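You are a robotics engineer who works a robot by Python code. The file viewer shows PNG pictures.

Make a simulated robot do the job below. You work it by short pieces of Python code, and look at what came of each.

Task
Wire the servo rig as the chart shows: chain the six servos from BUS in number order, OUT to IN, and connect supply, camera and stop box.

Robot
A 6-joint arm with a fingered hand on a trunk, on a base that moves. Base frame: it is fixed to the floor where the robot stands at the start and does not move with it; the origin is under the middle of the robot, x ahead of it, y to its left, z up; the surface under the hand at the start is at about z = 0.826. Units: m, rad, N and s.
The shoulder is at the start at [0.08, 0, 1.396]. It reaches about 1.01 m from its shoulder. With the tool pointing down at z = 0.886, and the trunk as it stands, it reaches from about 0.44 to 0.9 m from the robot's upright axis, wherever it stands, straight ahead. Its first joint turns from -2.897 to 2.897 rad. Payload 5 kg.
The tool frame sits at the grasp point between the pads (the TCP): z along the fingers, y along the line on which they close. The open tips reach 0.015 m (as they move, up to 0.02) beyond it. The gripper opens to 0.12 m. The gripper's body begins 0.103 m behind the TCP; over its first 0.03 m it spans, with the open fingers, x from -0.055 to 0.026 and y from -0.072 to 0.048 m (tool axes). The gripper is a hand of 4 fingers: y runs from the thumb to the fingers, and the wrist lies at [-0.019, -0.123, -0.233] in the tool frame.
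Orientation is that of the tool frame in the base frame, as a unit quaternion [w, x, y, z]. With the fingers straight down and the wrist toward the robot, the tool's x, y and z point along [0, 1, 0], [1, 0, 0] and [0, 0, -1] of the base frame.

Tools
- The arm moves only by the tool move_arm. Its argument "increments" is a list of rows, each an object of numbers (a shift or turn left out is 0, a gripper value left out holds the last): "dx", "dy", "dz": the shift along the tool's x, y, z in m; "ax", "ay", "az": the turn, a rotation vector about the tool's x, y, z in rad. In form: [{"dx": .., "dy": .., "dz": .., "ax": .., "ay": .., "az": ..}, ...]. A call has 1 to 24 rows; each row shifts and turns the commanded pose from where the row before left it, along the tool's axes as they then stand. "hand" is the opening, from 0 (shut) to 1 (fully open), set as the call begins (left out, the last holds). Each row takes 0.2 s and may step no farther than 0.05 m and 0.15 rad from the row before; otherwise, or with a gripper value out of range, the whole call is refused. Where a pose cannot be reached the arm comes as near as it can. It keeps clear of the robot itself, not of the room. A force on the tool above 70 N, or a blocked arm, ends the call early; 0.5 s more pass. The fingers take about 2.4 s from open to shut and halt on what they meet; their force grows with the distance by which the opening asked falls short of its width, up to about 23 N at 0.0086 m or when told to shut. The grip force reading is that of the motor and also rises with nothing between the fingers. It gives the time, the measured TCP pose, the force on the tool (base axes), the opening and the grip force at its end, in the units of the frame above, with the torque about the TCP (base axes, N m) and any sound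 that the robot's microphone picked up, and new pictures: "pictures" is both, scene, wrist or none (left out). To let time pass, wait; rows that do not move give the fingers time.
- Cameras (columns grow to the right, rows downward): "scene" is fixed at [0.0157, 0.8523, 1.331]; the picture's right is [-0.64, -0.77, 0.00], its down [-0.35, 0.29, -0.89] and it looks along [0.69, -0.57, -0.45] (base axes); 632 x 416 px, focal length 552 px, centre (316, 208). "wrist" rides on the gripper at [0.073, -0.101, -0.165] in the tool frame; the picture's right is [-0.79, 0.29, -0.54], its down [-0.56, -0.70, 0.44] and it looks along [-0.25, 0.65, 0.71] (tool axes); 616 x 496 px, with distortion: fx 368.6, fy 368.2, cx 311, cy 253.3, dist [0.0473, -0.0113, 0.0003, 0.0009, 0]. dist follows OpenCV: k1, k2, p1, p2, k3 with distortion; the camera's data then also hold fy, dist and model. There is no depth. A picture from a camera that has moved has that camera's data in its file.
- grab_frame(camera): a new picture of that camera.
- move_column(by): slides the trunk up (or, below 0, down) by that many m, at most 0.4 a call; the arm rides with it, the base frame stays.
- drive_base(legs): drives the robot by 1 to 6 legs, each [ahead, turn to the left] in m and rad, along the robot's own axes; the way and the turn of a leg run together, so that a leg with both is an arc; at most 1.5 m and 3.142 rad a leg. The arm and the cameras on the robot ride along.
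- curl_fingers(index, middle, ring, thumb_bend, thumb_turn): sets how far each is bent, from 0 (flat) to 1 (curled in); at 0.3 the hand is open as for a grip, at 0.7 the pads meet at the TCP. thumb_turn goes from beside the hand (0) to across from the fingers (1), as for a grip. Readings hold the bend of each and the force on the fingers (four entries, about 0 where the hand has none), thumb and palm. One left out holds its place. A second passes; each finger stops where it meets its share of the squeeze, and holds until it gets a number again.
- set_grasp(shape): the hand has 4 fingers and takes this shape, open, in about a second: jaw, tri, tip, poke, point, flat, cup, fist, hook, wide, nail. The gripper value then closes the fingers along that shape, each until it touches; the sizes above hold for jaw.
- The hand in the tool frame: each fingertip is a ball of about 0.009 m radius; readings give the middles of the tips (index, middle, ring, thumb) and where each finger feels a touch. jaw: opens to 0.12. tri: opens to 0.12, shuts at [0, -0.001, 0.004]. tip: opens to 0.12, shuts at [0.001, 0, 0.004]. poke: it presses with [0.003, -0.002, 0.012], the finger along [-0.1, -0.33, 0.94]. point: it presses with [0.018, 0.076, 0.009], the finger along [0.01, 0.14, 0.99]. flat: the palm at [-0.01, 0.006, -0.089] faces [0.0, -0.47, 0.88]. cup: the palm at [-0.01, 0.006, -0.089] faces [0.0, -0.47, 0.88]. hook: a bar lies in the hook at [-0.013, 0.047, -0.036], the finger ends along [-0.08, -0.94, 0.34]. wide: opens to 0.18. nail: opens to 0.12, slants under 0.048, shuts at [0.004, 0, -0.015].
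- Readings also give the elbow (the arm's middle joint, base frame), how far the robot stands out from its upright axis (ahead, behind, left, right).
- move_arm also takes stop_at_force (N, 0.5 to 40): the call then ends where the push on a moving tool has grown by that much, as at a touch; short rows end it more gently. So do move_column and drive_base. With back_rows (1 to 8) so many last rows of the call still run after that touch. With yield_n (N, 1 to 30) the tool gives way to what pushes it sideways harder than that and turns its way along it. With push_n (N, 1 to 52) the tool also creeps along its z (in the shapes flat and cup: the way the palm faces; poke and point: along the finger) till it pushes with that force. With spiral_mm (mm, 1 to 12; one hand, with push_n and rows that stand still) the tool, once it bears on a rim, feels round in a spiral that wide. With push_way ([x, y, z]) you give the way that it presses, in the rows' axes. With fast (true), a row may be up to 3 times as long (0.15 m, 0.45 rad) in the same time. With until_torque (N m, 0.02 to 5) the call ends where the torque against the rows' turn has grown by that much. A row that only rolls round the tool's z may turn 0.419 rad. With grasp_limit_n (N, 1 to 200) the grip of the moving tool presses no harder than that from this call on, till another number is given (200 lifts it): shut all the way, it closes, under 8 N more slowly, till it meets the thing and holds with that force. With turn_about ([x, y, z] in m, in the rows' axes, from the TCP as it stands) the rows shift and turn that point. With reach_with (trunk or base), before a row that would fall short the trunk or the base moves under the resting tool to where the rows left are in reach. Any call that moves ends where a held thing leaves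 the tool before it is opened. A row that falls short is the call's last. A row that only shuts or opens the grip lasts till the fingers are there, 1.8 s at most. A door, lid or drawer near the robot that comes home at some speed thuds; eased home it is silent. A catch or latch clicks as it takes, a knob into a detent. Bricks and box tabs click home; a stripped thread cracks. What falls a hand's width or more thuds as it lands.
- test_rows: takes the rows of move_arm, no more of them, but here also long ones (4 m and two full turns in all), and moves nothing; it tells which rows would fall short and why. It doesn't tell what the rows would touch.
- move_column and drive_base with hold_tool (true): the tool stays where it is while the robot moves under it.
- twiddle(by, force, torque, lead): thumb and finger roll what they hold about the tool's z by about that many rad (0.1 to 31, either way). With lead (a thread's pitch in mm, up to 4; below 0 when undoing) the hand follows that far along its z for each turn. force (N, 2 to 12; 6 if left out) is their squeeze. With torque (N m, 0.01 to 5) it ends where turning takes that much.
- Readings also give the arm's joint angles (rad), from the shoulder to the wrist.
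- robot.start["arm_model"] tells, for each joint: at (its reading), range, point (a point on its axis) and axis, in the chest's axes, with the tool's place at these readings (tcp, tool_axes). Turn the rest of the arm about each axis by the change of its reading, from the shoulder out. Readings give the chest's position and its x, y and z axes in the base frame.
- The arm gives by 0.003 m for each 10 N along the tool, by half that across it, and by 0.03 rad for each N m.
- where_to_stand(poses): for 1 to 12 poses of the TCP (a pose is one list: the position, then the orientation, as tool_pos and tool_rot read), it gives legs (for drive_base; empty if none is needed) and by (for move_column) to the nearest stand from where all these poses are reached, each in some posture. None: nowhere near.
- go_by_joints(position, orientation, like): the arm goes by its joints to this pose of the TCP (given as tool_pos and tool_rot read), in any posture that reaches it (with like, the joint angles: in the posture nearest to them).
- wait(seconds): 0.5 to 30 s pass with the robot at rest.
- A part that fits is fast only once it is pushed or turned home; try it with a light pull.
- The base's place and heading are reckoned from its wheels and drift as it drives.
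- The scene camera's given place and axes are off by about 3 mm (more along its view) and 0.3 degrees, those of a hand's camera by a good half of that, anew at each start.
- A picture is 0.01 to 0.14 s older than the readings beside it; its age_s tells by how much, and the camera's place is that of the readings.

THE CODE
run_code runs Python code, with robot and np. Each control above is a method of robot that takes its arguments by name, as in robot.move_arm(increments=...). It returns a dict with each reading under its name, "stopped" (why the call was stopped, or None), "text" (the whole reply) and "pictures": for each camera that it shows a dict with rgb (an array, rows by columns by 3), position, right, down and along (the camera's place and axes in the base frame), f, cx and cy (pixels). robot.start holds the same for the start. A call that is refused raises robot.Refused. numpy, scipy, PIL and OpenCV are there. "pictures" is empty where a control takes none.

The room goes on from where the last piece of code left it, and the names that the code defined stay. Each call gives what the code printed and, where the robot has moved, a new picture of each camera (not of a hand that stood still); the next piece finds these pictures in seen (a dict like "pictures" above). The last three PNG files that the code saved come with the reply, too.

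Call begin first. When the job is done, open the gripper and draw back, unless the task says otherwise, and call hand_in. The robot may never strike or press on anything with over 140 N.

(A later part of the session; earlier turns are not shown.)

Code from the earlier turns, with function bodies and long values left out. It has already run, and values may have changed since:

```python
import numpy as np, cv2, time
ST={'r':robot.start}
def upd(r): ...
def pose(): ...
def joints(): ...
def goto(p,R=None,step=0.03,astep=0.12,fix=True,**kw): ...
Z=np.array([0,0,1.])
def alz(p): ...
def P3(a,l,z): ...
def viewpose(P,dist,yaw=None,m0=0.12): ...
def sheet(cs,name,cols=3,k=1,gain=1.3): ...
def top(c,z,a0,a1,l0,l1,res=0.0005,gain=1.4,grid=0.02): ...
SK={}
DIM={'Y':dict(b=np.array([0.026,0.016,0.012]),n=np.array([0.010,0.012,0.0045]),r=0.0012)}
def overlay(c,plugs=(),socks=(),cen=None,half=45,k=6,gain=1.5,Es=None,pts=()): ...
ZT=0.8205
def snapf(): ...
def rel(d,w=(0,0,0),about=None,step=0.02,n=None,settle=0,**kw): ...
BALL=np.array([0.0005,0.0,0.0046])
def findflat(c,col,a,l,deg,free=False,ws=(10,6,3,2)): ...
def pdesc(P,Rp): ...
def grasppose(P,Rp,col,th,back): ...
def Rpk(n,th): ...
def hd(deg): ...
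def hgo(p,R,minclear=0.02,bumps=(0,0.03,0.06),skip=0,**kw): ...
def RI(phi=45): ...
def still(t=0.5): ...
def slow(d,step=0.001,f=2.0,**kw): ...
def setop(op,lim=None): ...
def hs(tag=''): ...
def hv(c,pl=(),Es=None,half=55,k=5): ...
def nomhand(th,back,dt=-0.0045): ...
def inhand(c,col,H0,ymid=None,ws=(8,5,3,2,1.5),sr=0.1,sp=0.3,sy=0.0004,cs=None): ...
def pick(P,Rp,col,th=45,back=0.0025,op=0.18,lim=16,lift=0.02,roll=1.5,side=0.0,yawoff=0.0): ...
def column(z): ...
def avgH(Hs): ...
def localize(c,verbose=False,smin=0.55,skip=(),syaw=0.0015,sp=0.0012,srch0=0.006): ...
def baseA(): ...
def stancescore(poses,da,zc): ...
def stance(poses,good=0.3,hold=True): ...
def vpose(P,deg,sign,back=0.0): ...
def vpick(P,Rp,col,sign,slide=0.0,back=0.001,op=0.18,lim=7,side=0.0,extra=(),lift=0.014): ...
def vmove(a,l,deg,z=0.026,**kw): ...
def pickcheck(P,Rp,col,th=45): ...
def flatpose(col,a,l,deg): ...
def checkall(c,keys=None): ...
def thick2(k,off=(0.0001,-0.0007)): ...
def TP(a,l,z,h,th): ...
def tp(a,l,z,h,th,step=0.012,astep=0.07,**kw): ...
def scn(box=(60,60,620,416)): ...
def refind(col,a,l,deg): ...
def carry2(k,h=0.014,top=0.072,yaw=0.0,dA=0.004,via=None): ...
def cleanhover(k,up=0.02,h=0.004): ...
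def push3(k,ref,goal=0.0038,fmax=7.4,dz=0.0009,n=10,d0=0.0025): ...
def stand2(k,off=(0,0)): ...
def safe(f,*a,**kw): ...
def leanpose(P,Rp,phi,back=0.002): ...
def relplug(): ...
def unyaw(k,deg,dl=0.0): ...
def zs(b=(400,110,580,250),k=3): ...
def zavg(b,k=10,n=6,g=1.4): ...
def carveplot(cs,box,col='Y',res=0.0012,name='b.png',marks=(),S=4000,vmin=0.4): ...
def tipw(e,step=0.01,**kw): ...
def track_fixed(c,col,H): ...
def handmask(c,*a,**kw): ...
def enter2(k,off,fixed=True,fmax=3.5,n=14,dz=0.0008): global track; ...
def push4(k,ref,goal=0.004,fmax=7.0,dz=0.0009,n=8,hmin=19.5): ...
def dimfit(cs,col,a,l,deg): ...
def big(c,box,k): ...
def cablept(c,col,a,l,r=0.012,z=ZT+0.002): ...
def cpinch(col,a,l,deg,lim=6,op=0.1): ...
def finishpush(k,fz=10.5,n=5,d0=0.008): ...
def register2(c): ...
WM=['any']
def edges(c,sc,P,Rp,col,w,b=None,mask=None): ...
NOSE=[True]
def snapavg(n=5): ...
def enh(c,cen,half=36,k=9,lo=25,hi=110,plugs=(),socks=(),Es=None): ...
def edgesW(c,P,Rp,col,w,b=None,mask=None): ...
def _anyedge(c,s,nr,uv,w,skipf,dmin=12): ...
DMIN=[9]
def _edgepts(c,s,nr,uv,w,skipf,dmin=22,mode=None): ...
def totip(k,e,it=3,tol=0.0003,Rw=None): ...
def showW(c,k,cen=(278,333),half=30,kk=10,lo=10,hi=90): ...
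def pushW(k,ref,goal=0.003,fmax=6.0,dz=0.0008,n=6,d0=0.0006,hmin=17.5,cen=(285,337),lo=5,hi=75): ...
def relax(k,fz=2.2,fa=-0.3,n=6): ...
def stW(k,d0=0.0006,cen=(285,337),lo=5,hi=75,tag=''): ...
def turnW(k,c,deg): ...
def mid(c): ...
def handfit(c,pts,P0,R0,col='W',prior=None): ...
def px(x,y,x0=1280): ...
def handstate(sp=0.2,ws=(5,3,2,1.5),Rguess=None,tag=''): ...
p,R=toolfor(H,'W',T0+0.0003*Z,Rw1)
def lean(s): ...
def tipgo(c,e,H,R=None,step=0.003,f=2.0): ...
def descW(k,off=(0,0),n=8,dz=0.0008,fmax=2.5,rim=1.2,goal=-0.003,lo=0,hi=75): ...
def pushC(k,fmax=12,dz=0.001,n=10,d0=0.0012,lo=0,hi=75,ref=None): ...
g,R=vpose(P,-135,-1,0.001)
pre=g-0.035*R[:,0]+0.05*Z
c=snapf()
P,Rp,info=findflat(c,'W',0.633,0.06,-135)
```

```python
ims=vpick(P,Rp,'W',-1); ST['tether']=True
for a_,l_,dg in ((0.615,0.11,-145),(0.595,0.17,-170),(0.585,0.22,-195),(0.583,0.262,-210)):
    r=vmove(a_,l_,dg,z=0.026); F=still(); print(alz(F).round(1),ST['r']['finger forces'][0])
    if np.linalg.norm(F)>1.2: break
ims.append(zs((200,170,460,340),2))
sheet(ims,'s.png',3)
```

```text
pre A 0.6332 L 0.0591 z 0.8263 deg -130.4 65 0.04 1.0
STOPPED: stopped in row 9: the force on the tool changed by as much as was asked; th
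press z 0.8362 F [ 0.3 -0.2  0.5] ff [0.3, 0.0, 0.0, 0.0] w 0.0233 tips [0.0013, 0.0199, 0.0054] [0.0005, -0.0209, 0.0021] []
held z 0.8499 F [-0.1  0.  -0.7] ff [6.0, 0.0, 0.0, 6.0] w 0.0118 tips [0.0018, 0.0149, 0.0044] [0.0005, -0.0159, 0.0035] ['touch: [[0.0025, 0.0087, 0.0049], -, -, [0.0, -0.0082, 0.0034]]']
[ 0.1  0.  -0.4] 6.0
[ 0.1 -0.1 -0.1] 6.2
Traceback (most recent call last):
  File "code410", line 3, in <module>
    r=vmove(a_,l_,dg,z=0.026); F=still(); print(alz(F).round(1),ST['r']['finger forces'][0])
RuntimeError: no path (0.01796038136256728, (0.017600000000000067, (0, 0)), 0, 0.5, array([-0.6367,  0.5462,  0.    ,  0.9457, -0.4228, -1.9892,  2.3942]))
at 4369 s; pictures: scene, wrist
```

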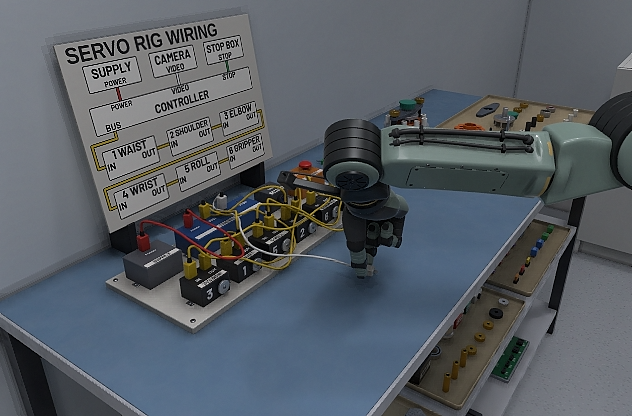

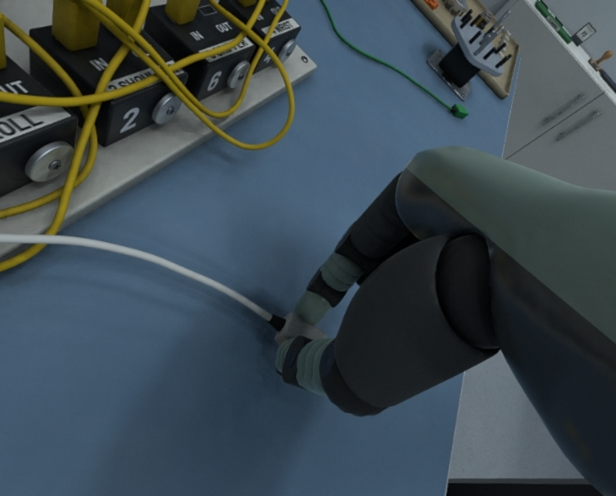

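```python
column(1.505)
for a_,l_,dg in ((0.588,0.225,-195),(0.583,0.255,-208)):
    try:
        r=vmove(a_,l_,dg,z=0.022); F=still(); print(alz(F).round(1),ST['r']['finger forces'][0],joints().round(2))
    except RuntimeError as e: print(str(e)[:160]); break
sheet([zs((200,170,460,340),3)],'s.png',1)
```

```text
chest z 1.5049 [-0.6, 0.34, 0.0, 1.199, -0.597, -1.794, 1.939]
[-0.1  0.1 -0.1] 6.2 [-0.64  0.6   0.    0.76 -0.4  -1.87  2.46]
[ 0.  -0.1 -0.2] 5.8 [-0.65  0.84  0.    0.28 -0.26 -1.72  2.74]
at 4374 s; pictures: scene, wrist, s.png
```

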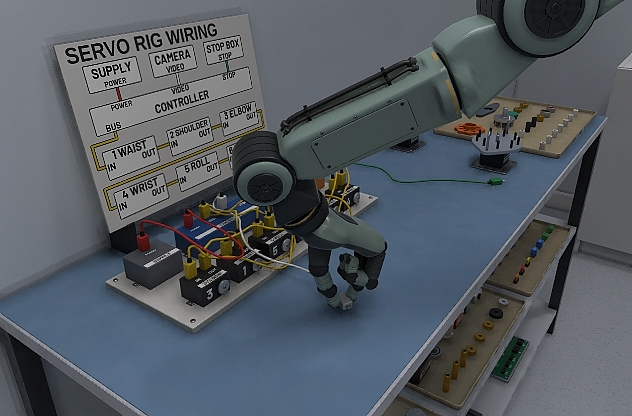

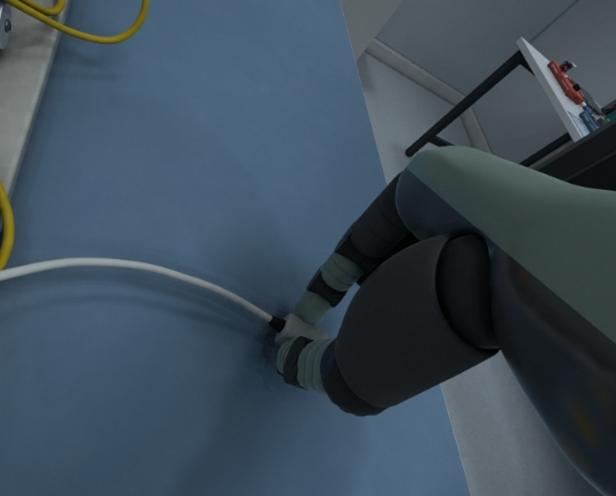

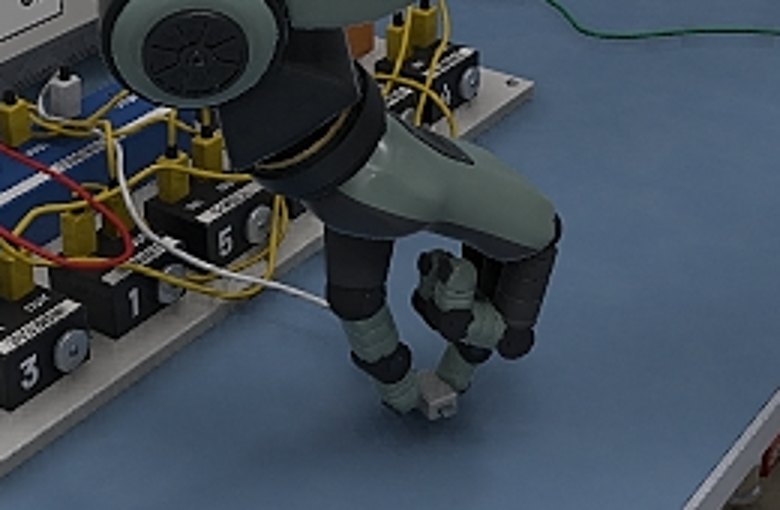

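```python
upd(robot.move_column(by=-0.008)); still(); print((pose()[0]+pose()[1]@BALL)[2]-ZT,joints().round(2))
slow(-0.005*Z,0.001,1.2); hs('down'); setop(0.2); still(); ST['tether']=False
upd(robot.move_column(by=0.035)); still()
c=snapf(); P,Rp,info=findflat(c,'W',0.583,0.255,155); print(pdesc(P,Rp),info['n'],info['med'],info['inl'])
sheet([overlay(c,[(P,Rp,'W')],Es=info['Es'][0],half=60,k=5)],'s.png',1)
```

```text
0.012398149251042212 [-0.65  0.84  0.    0.28 -0.26 -1.72  2.74]
STOPPED: stopped in row 5: the force on the tool changed by as much as was asked; th
down z 0.8351 F [-0.5  0.2  1. ] ff [6.2, 0.0, 0.0, 6.1] w 0.0132 tips [0.0011, 0.0143, 0.0051] [-0.0001, -0.0158, 0.0031] ['touch: [[0.0022, 0.0086, 0.0045], -, -, [0.0002, -0.0083, 0.0042]]']
A 0.5816 L 0.2529 z 0.8265 deg 153.3 43 0.08717466621092992 1.0
at 4381 s; pictures: scene, wrist, s.png
```

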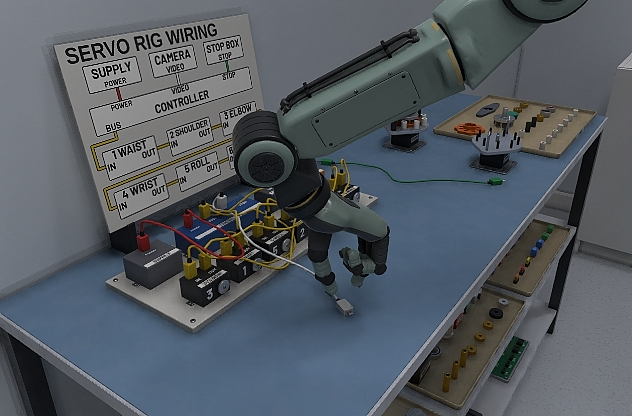

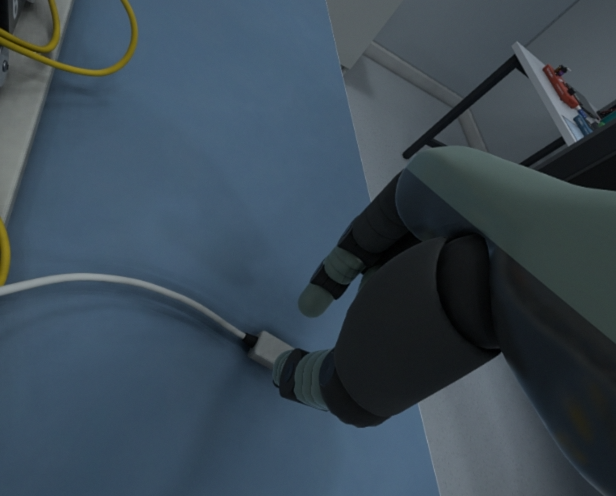

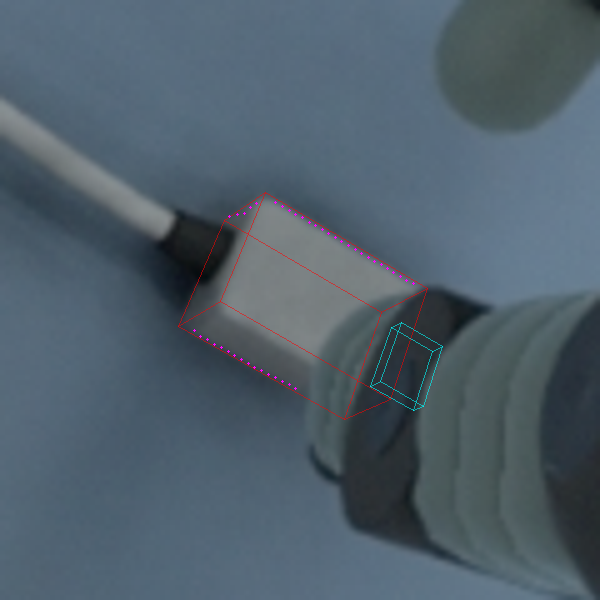

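```python
hgo(P3(0.57,0.22,0.93),Rpk(hd(10),0.1)); hgo(P3(0.58,0.22,0.95),Rpk(hd(90),0.2))
pickcheck(P,Rp,'W',47)
g,R,n=grasppose(P,Rp,'W',np.radians(47),0.0065)
slipR=Rpk(n,np.radians(6))
stance([(g,R),(g-0.045*n+0.075*Z,R),(g+0.012*Z,slipR),(SK['CAM'][1]+0.03*Z,RI(43))],good=0.25)
still(); register2(snapf())
ims=pick(P,Rp,'W',th=47,op=0.18,back=0.0065,lift=0.015)
sheet(ims,'s.png',2)
```

```text
clear 0.024 (3, 8) 0.018 (3, 8) reach [-0.03, 0.36, 0.39]
stance: now -0.05 -> 0.31  drive -0.051 chest 1.38
base [0.0025, 0.0005, 0.299]
chest z 1.3819 [-0.387, 0.197, 0.0, 2.053, -0.079, -1.576, 0.429]
loc [ 0.9 -0.5  0.1] rot [0.2 0.2 2.2] sd [0.38 0.32 0.39] n 14 med err 0.09 max 0.26
out of reach, approached as far as the arm can: row 2 (row 2: the arm is stretched; short by 0.006 m and 0.0 rad)
goto err [ 0.0019  0.0002 -0.0053] [0.002  0.0069 0.0036] time: 4396.1
pre A 0.5795 L 0.2532 z 0.8261 deg 153.2 42 0.21 0.81
STOPPED: stopped in row 10: the force on the tool changed by as much as was asked; t
press z 0.8352 F [-0.4  0.4  3.5] ff [1.5, 0.0, 0.0, 2.2] w 0.0218 tips [0.0016, 0.0207, 0.0046] [0.0004, -0.0197, 0.0033] ['touch: [[-0.0063, 0.0194, 0.0138], -, -, [-0.0071, -0.0223, 0.0143]]']
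held z 0.8537 F [-0.3 -0.1 -0.4] ff [2.6, 0.0, 0.0, 2.8] w 0.0129 tips [0.002, 0.015, 0.0049] [-0.0003, -0.0157, 0.0032] ['touch: [[0.0005, 0.0084, 0.0047], -, -, [-0.0001, -0.0087, 0.004]]']
in hand: centre [ 1.1  0.1 12.1] pitch 49.1 w [ 0.087 -0.996  0.012] pinch at(n,w,t) [-6.1  0.   4.4] n=17 med 0.21 inl 0.78
at 4409 s; pictures: scene, wrist, s.png
```

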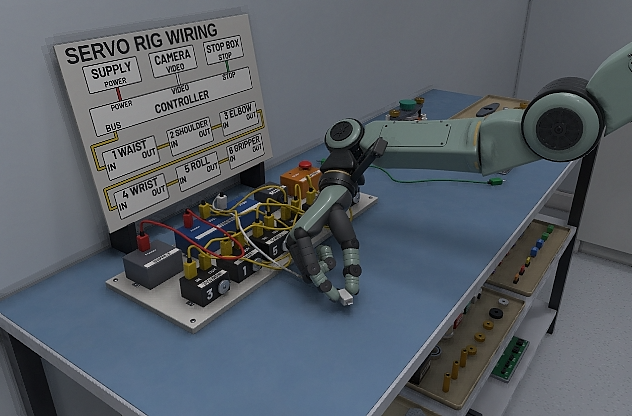

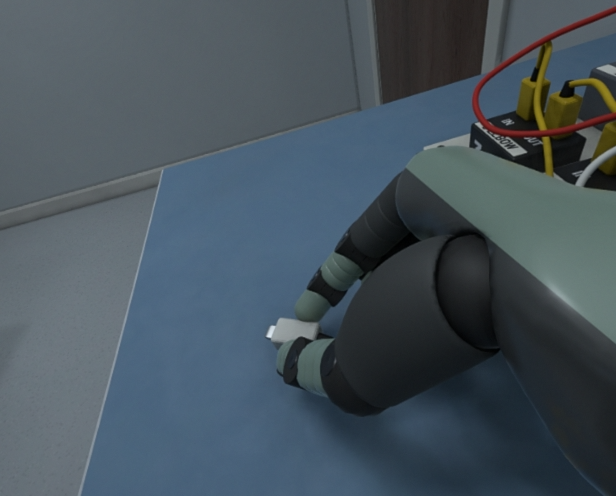

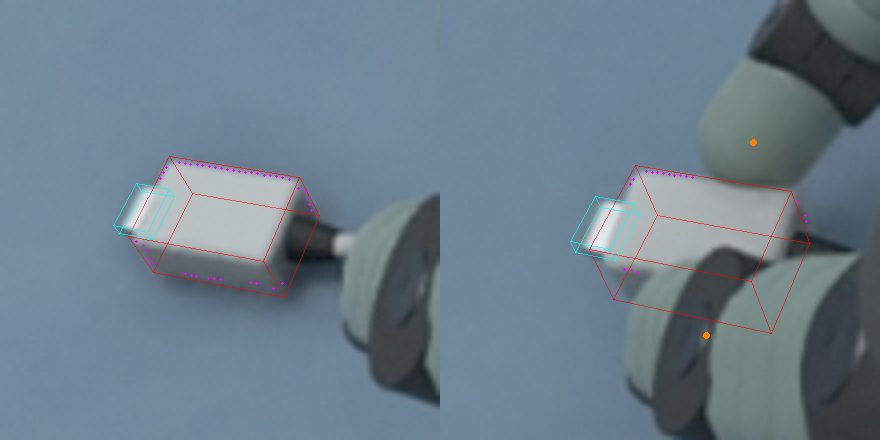

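```python
WM[0]='free'; DMIN[0]=8; NOSE[0]=True; ST['tether']=True
def fitH(H0=None,n=2,sp=0.1,sr=0.08,ws=(4,3,2,1.5,1.2),np_=8,lo=10,hi=200):
    ym=pinch(np_,True); Hs=[]; H0=ST['H'] if H0 is None else H0
    for i in range(n):
        c=snapavg(4); H,info=inhand(c,ST['col'],H0,ymid=ym,sy=0.00015,sp=sp,sr=sr,ws=ws); Hs.append(H); print(info['txt'])
    H=avgH(Hs); p0,R0=c['tool']
    return H,c,ym,enh(c,(292,333),half=36,k=9,lo=lo,hi=hi,plugs=[(p0+R0@H[0],R0@H[1],ST['col'])],Es=info['Es'][0])
H0=nomhand(np.radians(47),0.0065,DIM['W']['b'][2]/2-0.0115)
H,c,ym,im=fitH(H0); ST['H']=H
p0,R0=c['tool']; print(alz(R0@H[1][:,0]).round(2),alz(R0@H[1][:,1]).round(2))
sheet([im],'s.png',1)
```

```text
in hand: centre [ 0.6  0.9 12.8] pitch 55.8 w [ 0.024 -0.994  0.111] pinch at(n,w,t) [-7.1  0.   4.4] n=34 med 0.09 inl 0.91
in hand: centre [ 0.6  0.9 12.8] pitch 55.8 w [ 0.023 -0.993  0.112] pinch at(n,w,t) [-7.1  0.   4.4] n=34 med 0.10 inl 0.91
[-0.83  0.53 -0.15] [-0.53 -0.85 -0.03]
at 4412 s; pictures: scene, wrist, s.png
```

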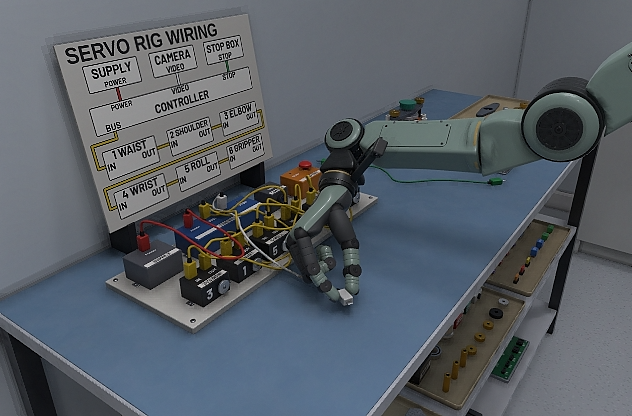

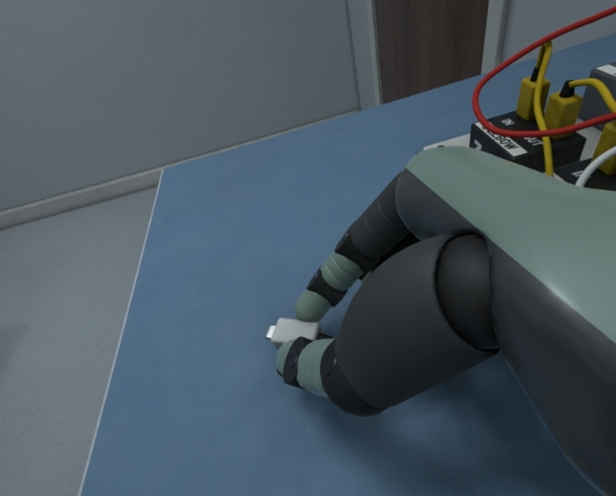

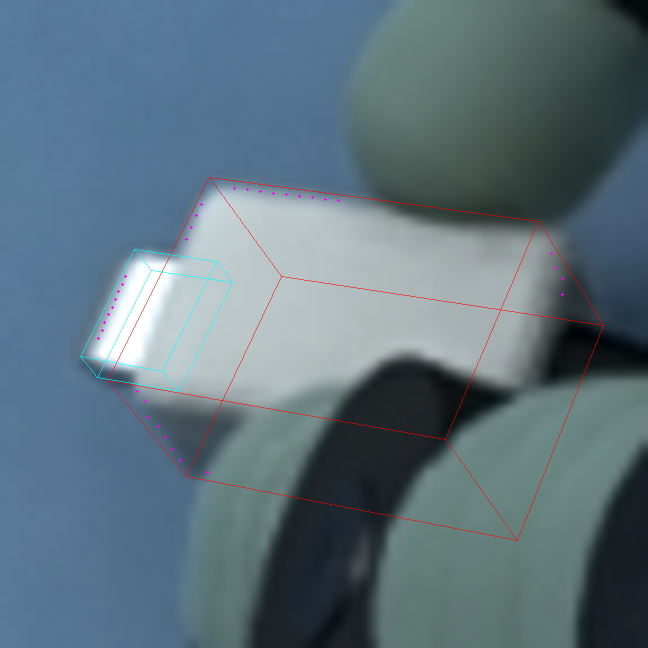

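```python
ST['H']=H0; n=hd(153.2); setop(0,3)
Rs_=Rpk(n,np.radians(10)); B0=pose()[0]+pose()[1]@BALL
rel(0.012*Z,step=0.005)
Bt=np.array([B0[0],B0[1],ZT+0.030])-0.004*n
goto(Bt-Rs_@BALL,Rs_,step=0.01,astep=0.08); still(); hs('tilted')
def tz():
    m=pinch(3,True); p,R=pose(); X=p+R@m; return X
ims=[hv(snapf(),k=4)]
for i in range(12):
    rel(-0.0012*Z,n=2,settle=1); F=still(); X=tz()
    print('z %.1f'%((X[2]-ZT)*1000),alz(F).round(1),ST['r']['finger forces'][0])
    if F[2]>1.0: break
ims.append(hv(snapf(),k=4)); ims.append(zavg((315,260,385,320),8))
sheet(ims,'s.png',3)
```

```text
tilted z 0.8549 F [-0.1 -0.2 -0.4] ff [2.6, 0.1, 0.0, 2.7] w 0.0129 tips [0.002, 0.015, 0.0049] [-0.0003, -0.0157, 0.0032] ['touch: [[0.0018, 0.0075, 0.0052], -, -, [0.001, -0.0081, 0.0039]]']
z 27.4 [ 0.5  0.1 -0.2] 2.7
z 27.8 [0.  0.2 0.2] 2.8
z 27.1 [ 0.3 -0.1 -0.2] 2.8
z 25.8 [-0.2 -0.  -0.2] 2.6
z 25.5 [ 0.  -0.2  0. ] 2.6
z 23.2 [0.  0.1 0.3] 2.7
z 21.8 [-0.   0.1 -0.3] 2.7
z 21.7 [ 0.  -0.2  0.1] 2.8
z 20.1 [-0.3  0.3 -0.2] 2.8
z 19.0 [1.1 0.3 1.1] 3.1
at 4438 s; pictures: scene, wrist, s.png
```

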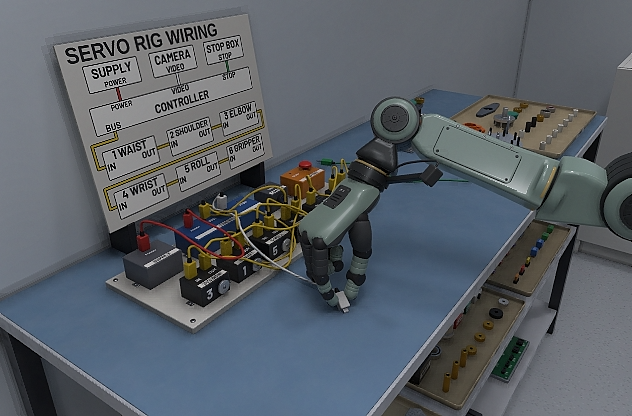

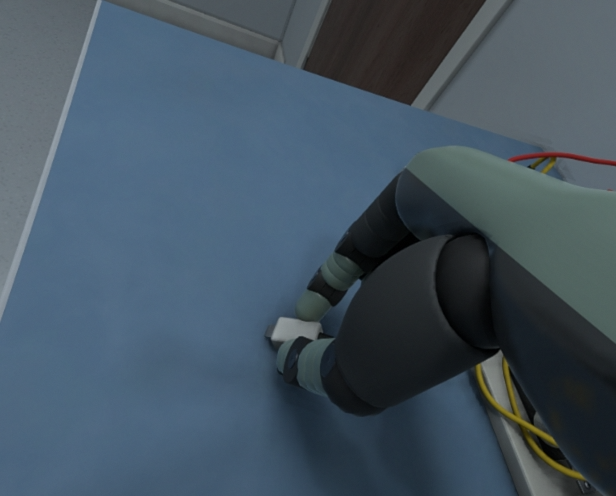

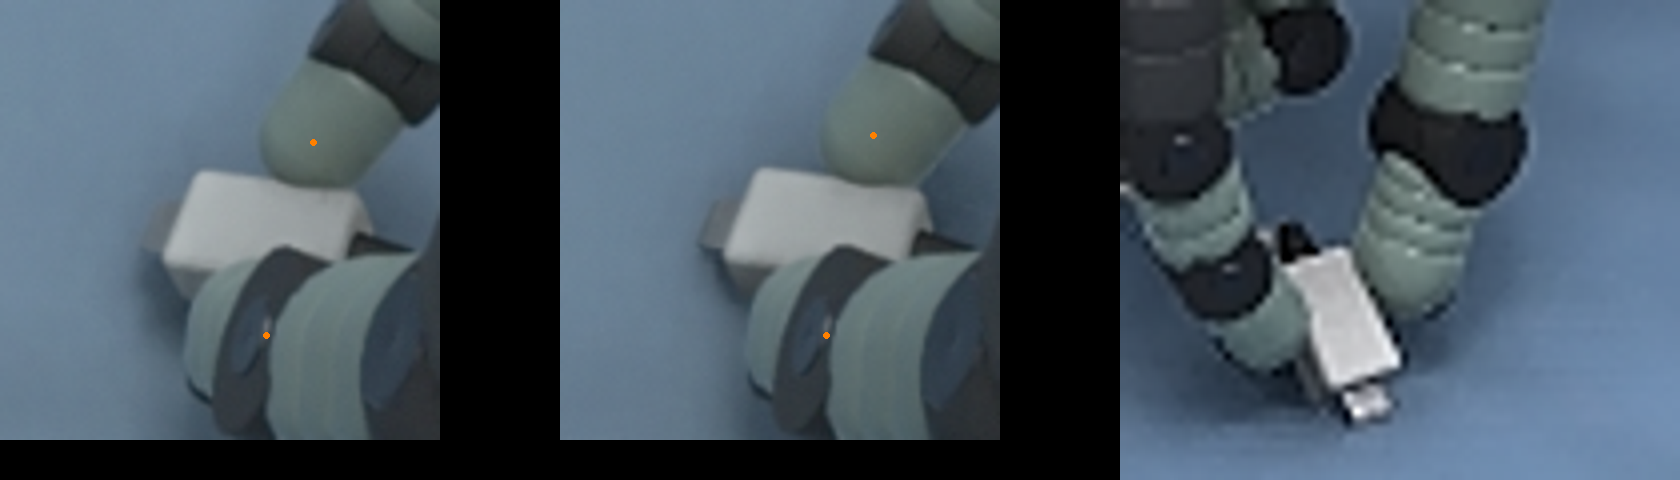

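```python
dv=n*np.sin(np.radians(26))-Z*np.cos(np.radians(26)); ims=[]
for i in range(10):
    rel(dv*0.0013,n=2,settle=1); F=still(); X=tz()
    print('z %.1f'%((X[2]-ZT)*1000),'Fn %.1f Fz %.1f'%(F@n,F[2]),ST['r']['finger forces'][0],ST['r']['finger forces'][4],ST['r']['gripper_width'])
    ims.append(hv(snapf(),k=4))
    if X[2]-ZT<0.0142 or F[2]>9: break
sheet(ims[-8:],'s.png',4)
```

```text
z 19.8 Fn -1.0 Fz 2.5 3.2 2.9 0.0135
z 19.2 Fn -1.3 Fz 2.3 3.2 2.8 0.0136
z 17.8 Fn -1.0 Fz 1.7 2.5 2.8 0.0136
z 14.4 Fn -0.3 Fz 0.5 2.2 2.3 0.0135
z 13.3 Fn -0.3 Fz 0.8 2.3 2.3 0.0135
at 4448 s; pictures: scene, wrist, s.png
```

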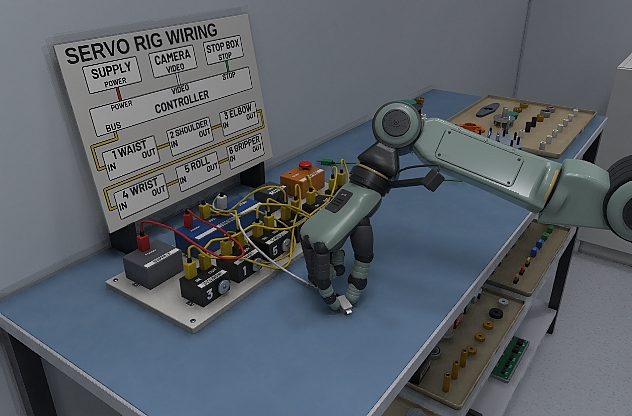

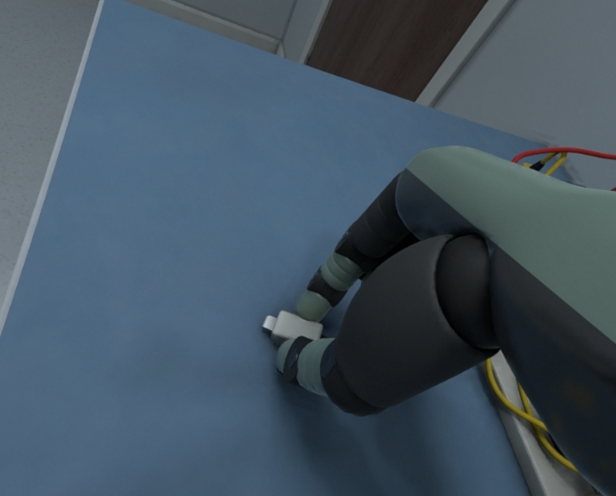

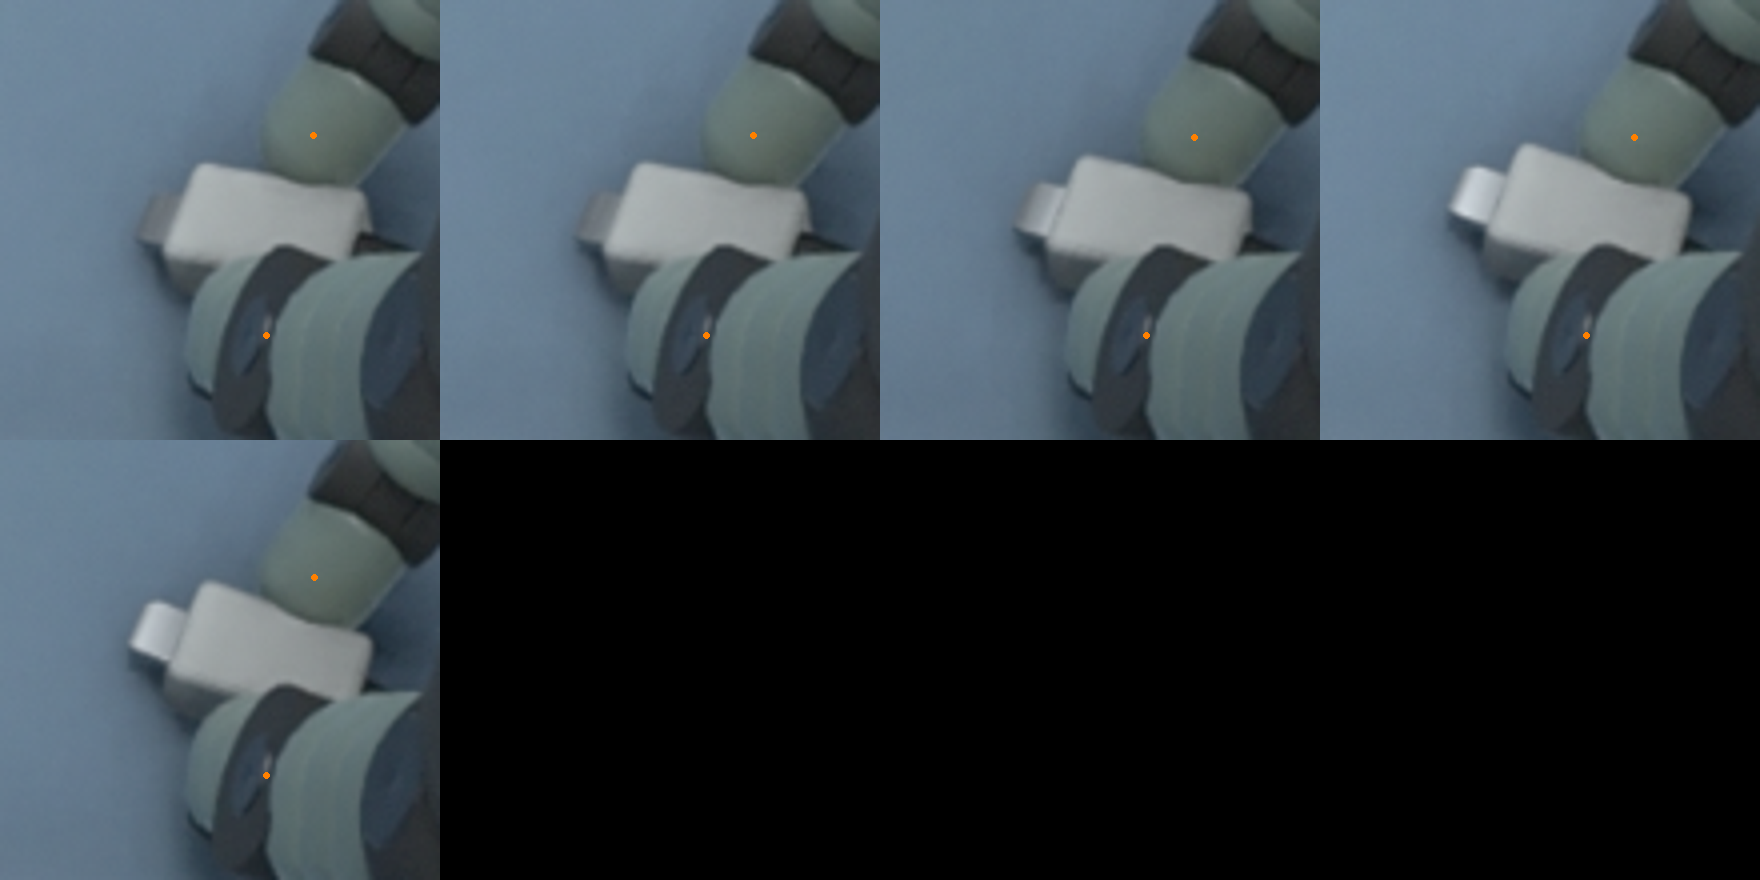

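```python
rel(0.008*Z,step=0.003,settle=1); still(); hs('h')
H0=nomhand(np.radians(28),0.0065,DIM['W']['b'][2]/2-0.0105)
NOSE[0]=True
H,c,ym,im=fitH(H0,sp=0.2,ws=(6,4,3,2,1.5,1.2)); ST['H']=H
p0,R0=c['tool']; print(alz(R0@H[1][:,0]).round(2),alz(R0@H[1][:,1]).round(2))
sheet([im,zavg((315,260,385,320),8)],'s.png',2)
```

```text
h z 0.8452 F [ 0.   0.3 -0.1] ff [2.1, 0.0, 0.0, 2.2] w 0.0135 tips [0.0021, 0.0158, 0.0049] [-0.0003, -0.0157, 0.0032] ['touch: [[0.0016, 0.0089, 0.0046], -, -, [0.0009, -0.0075, 0.0021]]']
in hand: centre [ 1.6  1.1 10. ] pitch 37.8 w [ 0.098 -0.995  0.014] pinch at(n,w,t) [-3.7 -0.   4.8] n=42 med 0.27 inl 0.77
in hand: centre [ 1.6  1.1 10. ] pitch 37.7 w [ 0.098 -0.995  0.012] pinch at(n,w,t) [-3.7 -0.   4.7] n=41 med 0.29 inl 0.79
[-0.75  0.47 -0.46] [-0.54 -0.84  0.  ]
at 4453 s; pictures: scene, wrist, s.png
```

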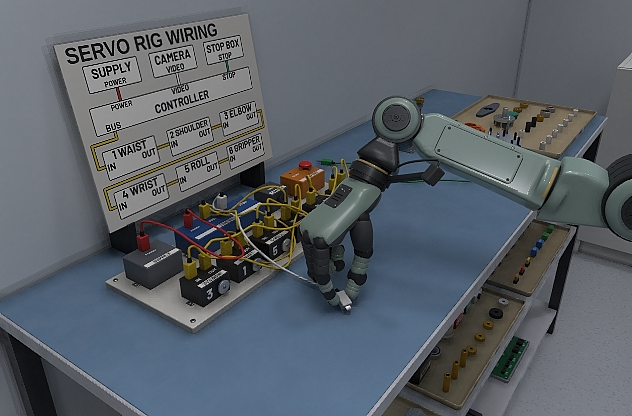

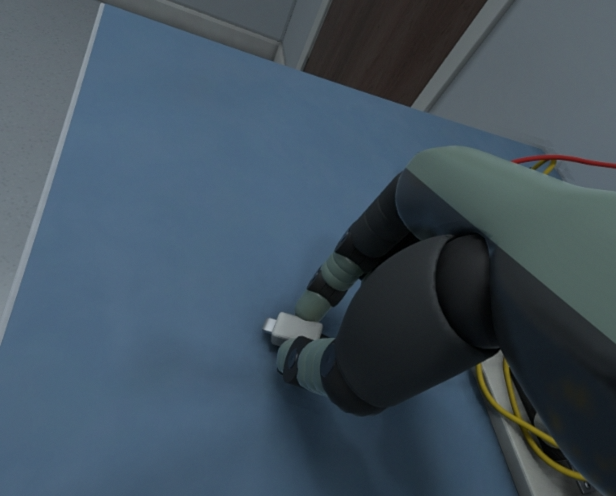

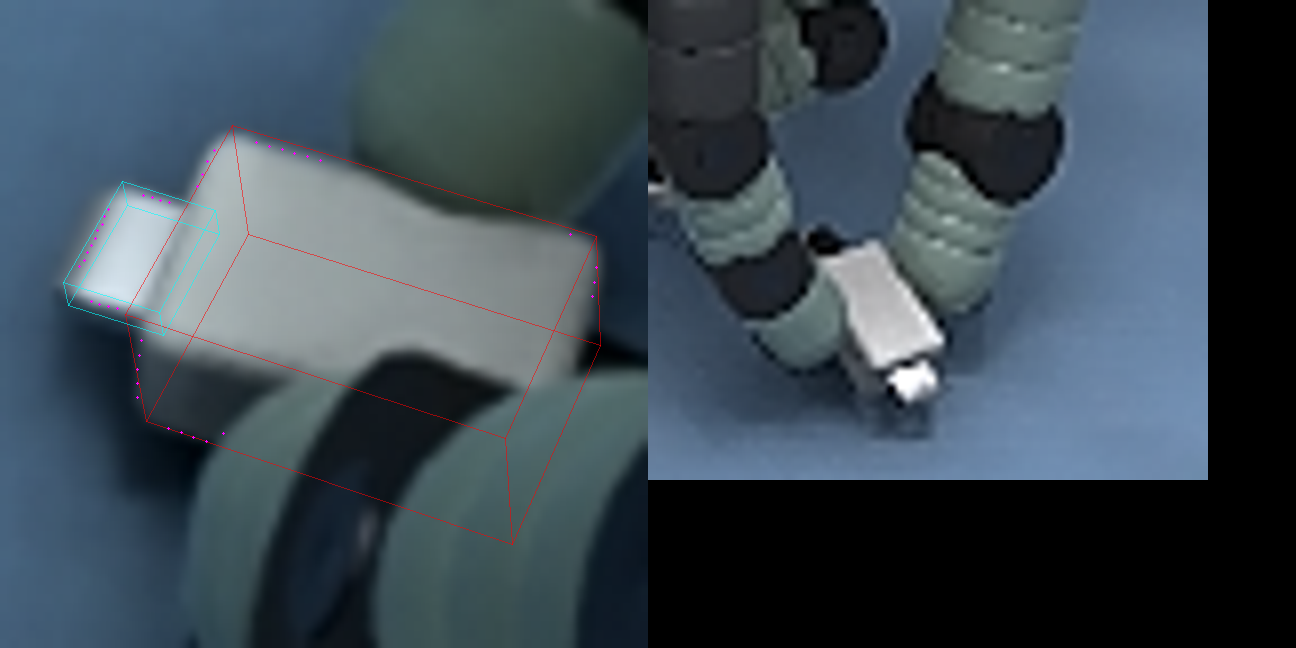

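```python
B0=pose()[0]+pose()[1]@BALL; Rs_=Rpk(n,np.radians(-9))
Bt=np.array([B0[0],B0[1],ZT+0.027])-0.003*n
rel(0.005*Z); goto(Bt-Rs_@BALL,Rs_,step=0.01,astep=0.08); still(); ims=[]
for i in range(10):
    rel(-0.001*Z+0.0002*n,n=2,settle=1); F=still(); X=tz()
    if F[2]>0.7: break
print('touch z %.1f'%((X[2]-ZT)*1000),'Fn %.1f Fz %.1f'%(F@n,F[2])); ims.append(hv(snapf(),k=4))
for i in range(7):
    err=-F@n-0.43*F[2]
    rel(-0.0008*Z+n*(0.0003-np.clip(err*0.0008,-0.0005,0.0005)),n=2,settle=1); F=still(1.2); X=tz()
    print('z %.1f'%((X[2]-ZT)*1000),'Fn %.1f Fz %.1f'%(F@n,F[2]),ST['r']['finger forces'][0],ST['r']['finger forces'][4])
    ims.append(hv(snapf(),k=4))
    if X[2]-ZT<0.0142 or F[2]>8: break
sheet(ims[-8:],'s.png',4)
```

```text
touch z 17.1 Fn -0.6 Fz 0.9
z 16.8 Fn -0.8 Fz 1.8 2.3 2.6
z 18.1 Fn -0.9 Fz 2.7 2.8 2.5
z 14.9 Fn 0.0 Fz -0.1 0.9 0.9
z 13.6 Fn -0.1 Fz 0.6 1.0 0.9
at 4487 s; pictures: scene, wrist, s.png
```

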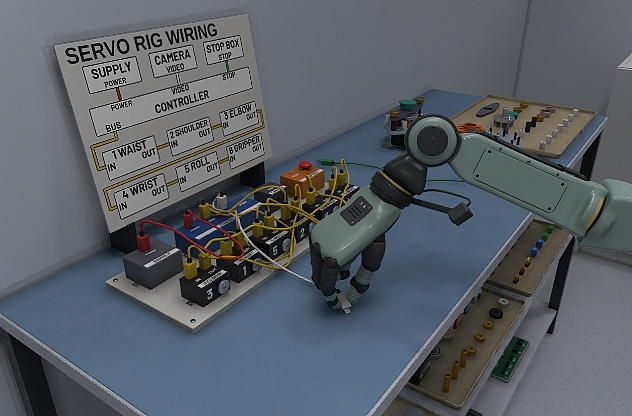

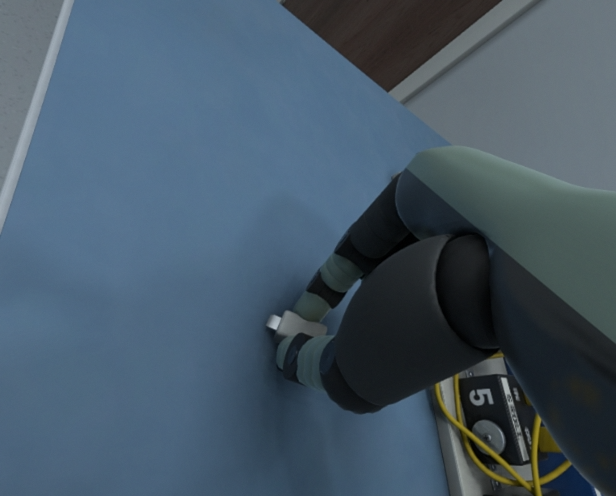

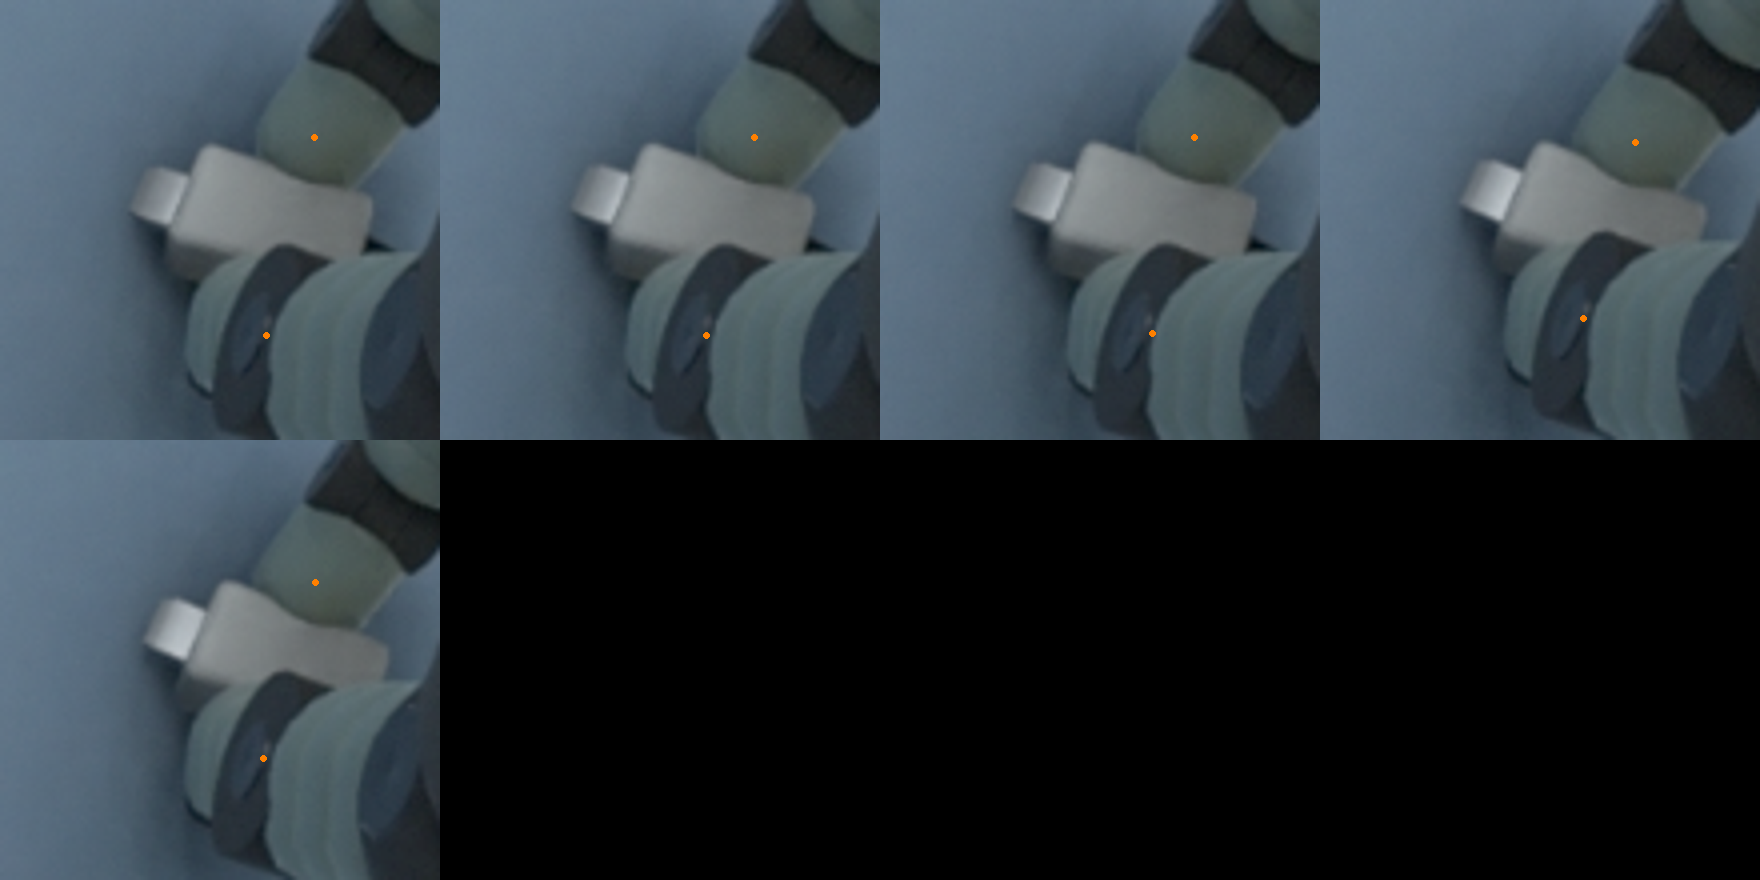

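```python
slow(-0.005*Z,0.001,1.2); hs('down'); setop(0.2); still(); ST['tether']=False
rel(0.02*Z+0.015*n,step=0.006); rel(0.03*Z,step=0.01); still()
WM[0]='blue'; NOSE[0]=False
Rv=Rpk(n,np.radians(15)); hgo(P3(0.60,0.245,0.885),Rv); still(); c=snapf()
a_=alz(X); P,Rp,info=findflat(c,'W',a_[0]-0.002,a_[1],153); print(pdesc(P,Rp),info['n'],info['med'],info['inl'])
sheet([overlay(c,[(P,Rp,'W')],Es=info['Es'][0],half=60,k=5)],'s.png',1)
```

```text
STOPPED: stopped in row 5: the force on the tool changed by as much as was asked; th
down z 0.8363 F [-0.3  0.2 -0.2] ff [1.7, 0.1, 0.0, 1.7] w 0.0109 tips [0.002, 0.0121, 0.0043] [0.0006, -0.013, 0.0032] ['touch: [[0.0018, 0.0077, 0.004], -, -, [0.0009, -0.0079, 0.0022]]']
A 0.5834 L 0.2519 z 0.8263 deg 151.4 48 0.23571279379995688 0.8367346938775511
at 4496 s; pictures: scene, wrist, s.png
```

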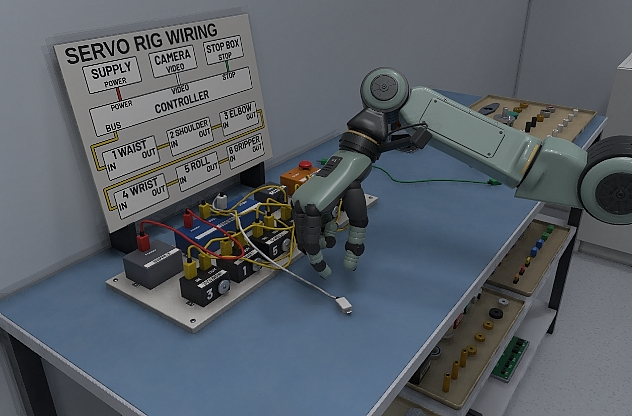

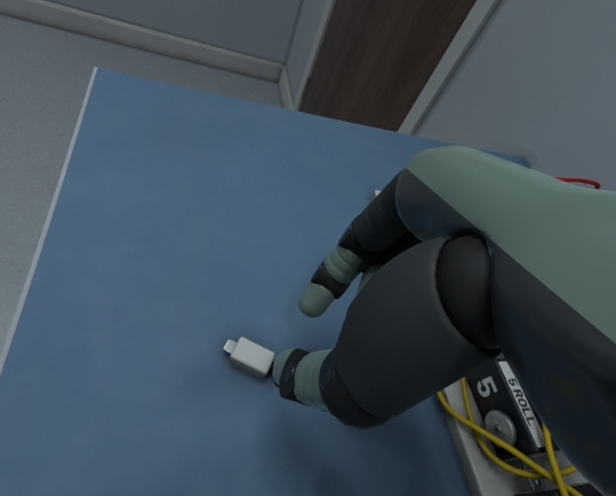

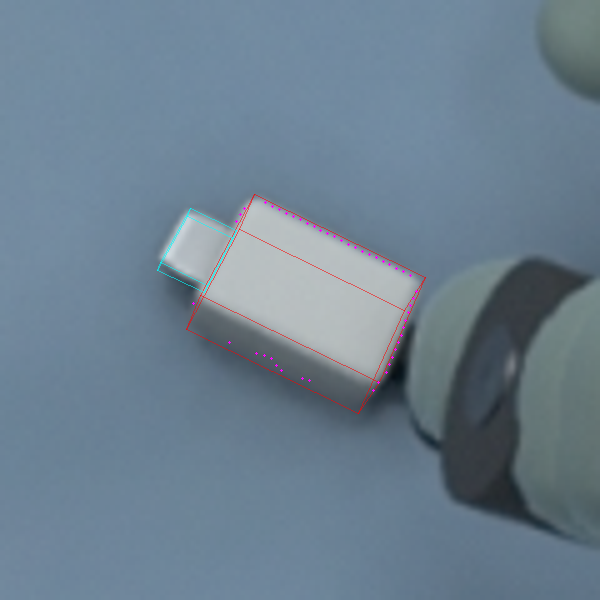

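```python
hgo(P3(0.60,0.20,0.97),Rpk(hd(90),0.2))
Pg,Rg=flatpose('G',0.926,-0.200,16); pickcheck(Pg,Rg,'G',45)
g,R,n=grasppose(Pg,Rg,'G',np.radians(45),0.004)
Rsb=Rpk(hd(135),np.radians(-45))
stance([(g,R),(g-0.045*n+0.075*Z,R),(SK['SBOX'][1]+0.03*Z,Rsb)],good=0.2)
p,Rv=viewpose(P3(0.80,-0.14,0.83),0.36); hgo(p,Rv); still(); c=snapf(); register2(c); c=snapf()
top(c,0.826,0.60,1.0,-0.40,0.08,res=0.0005).save('t.png')
```

```text
clear 0.0305 (0, 6) 0.0419 (0, 2) reach [-0.06, 0.15, 0.68]
stance: now -0.01 -> 0.64  drive 0.047 chest 1.38
base [0.0483, 0.014, 0.295]
Traceback (most recent call last):
  File "code420", line 6, in <module>
    p,Rv=viewpose(P3(0.80,-0.14,0.83),0.36); hgo(p,Rv); still(); c=snapf(); register2(c); c=snapf()
                                             ~~~^^^^^^
RuntimeError: no path (0.003746001847564351, (0.09053984202418355, (5, 0)), 0, 0.5, array([ 0.3383,  1.1798,  0.    ,  0.4161,  0.2254, -1.7431,  0.355 ]))
at 4501 s; pictures: scene, wrist
```

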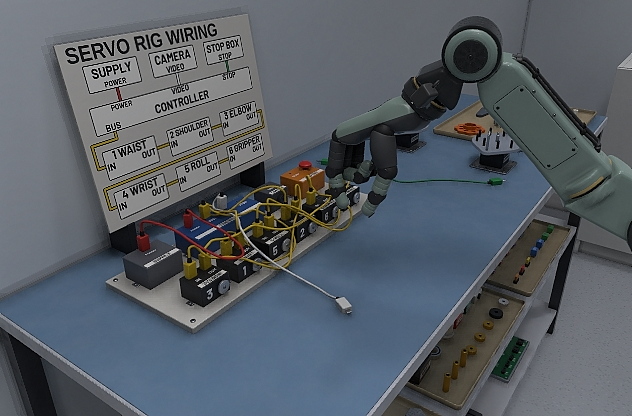

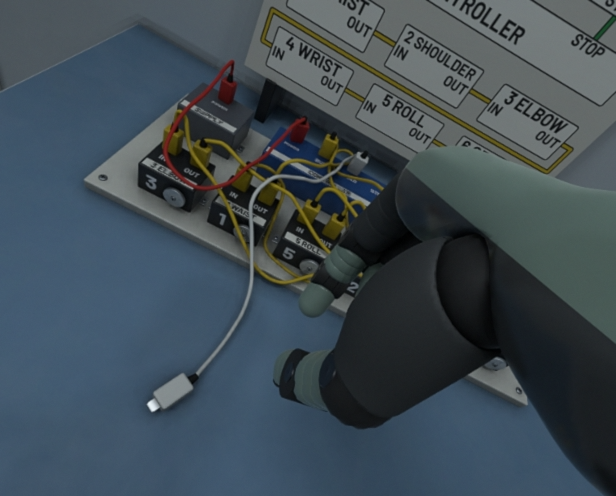

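```python
hgo(P3(0.68,-0.05,0.99),Rpk(hd(60),0.5)); still(); c=snapf(); register2(c)
hgo(g-0.06*n+0.12*Z,R); still(); c=snapf(); localize(c,verbose=True)
P,Rp,info=findflat(c,'G',0.926,-0.200,16); print(pdesc(P,Rp),info['n'],info['med'],info['inl'])
sheet([overlay(c,[(P,Rp,'G')],Es=info['Es'][0],half=45,k=6)],'s.png',1)
```

```text
loc [-0.5 -0.5 -0.5] rot [ 0.1  0.6 -2.8] sd [0.25 0.2  0.34] n 14 med err 0.11 max 0.25
A 0.9257 L -0.2071 z 0.8263 deg 15.8 51 0.11083777128096178 0.9807692307692307
at 4507 s; pictures: scene, wrist, s.png
```

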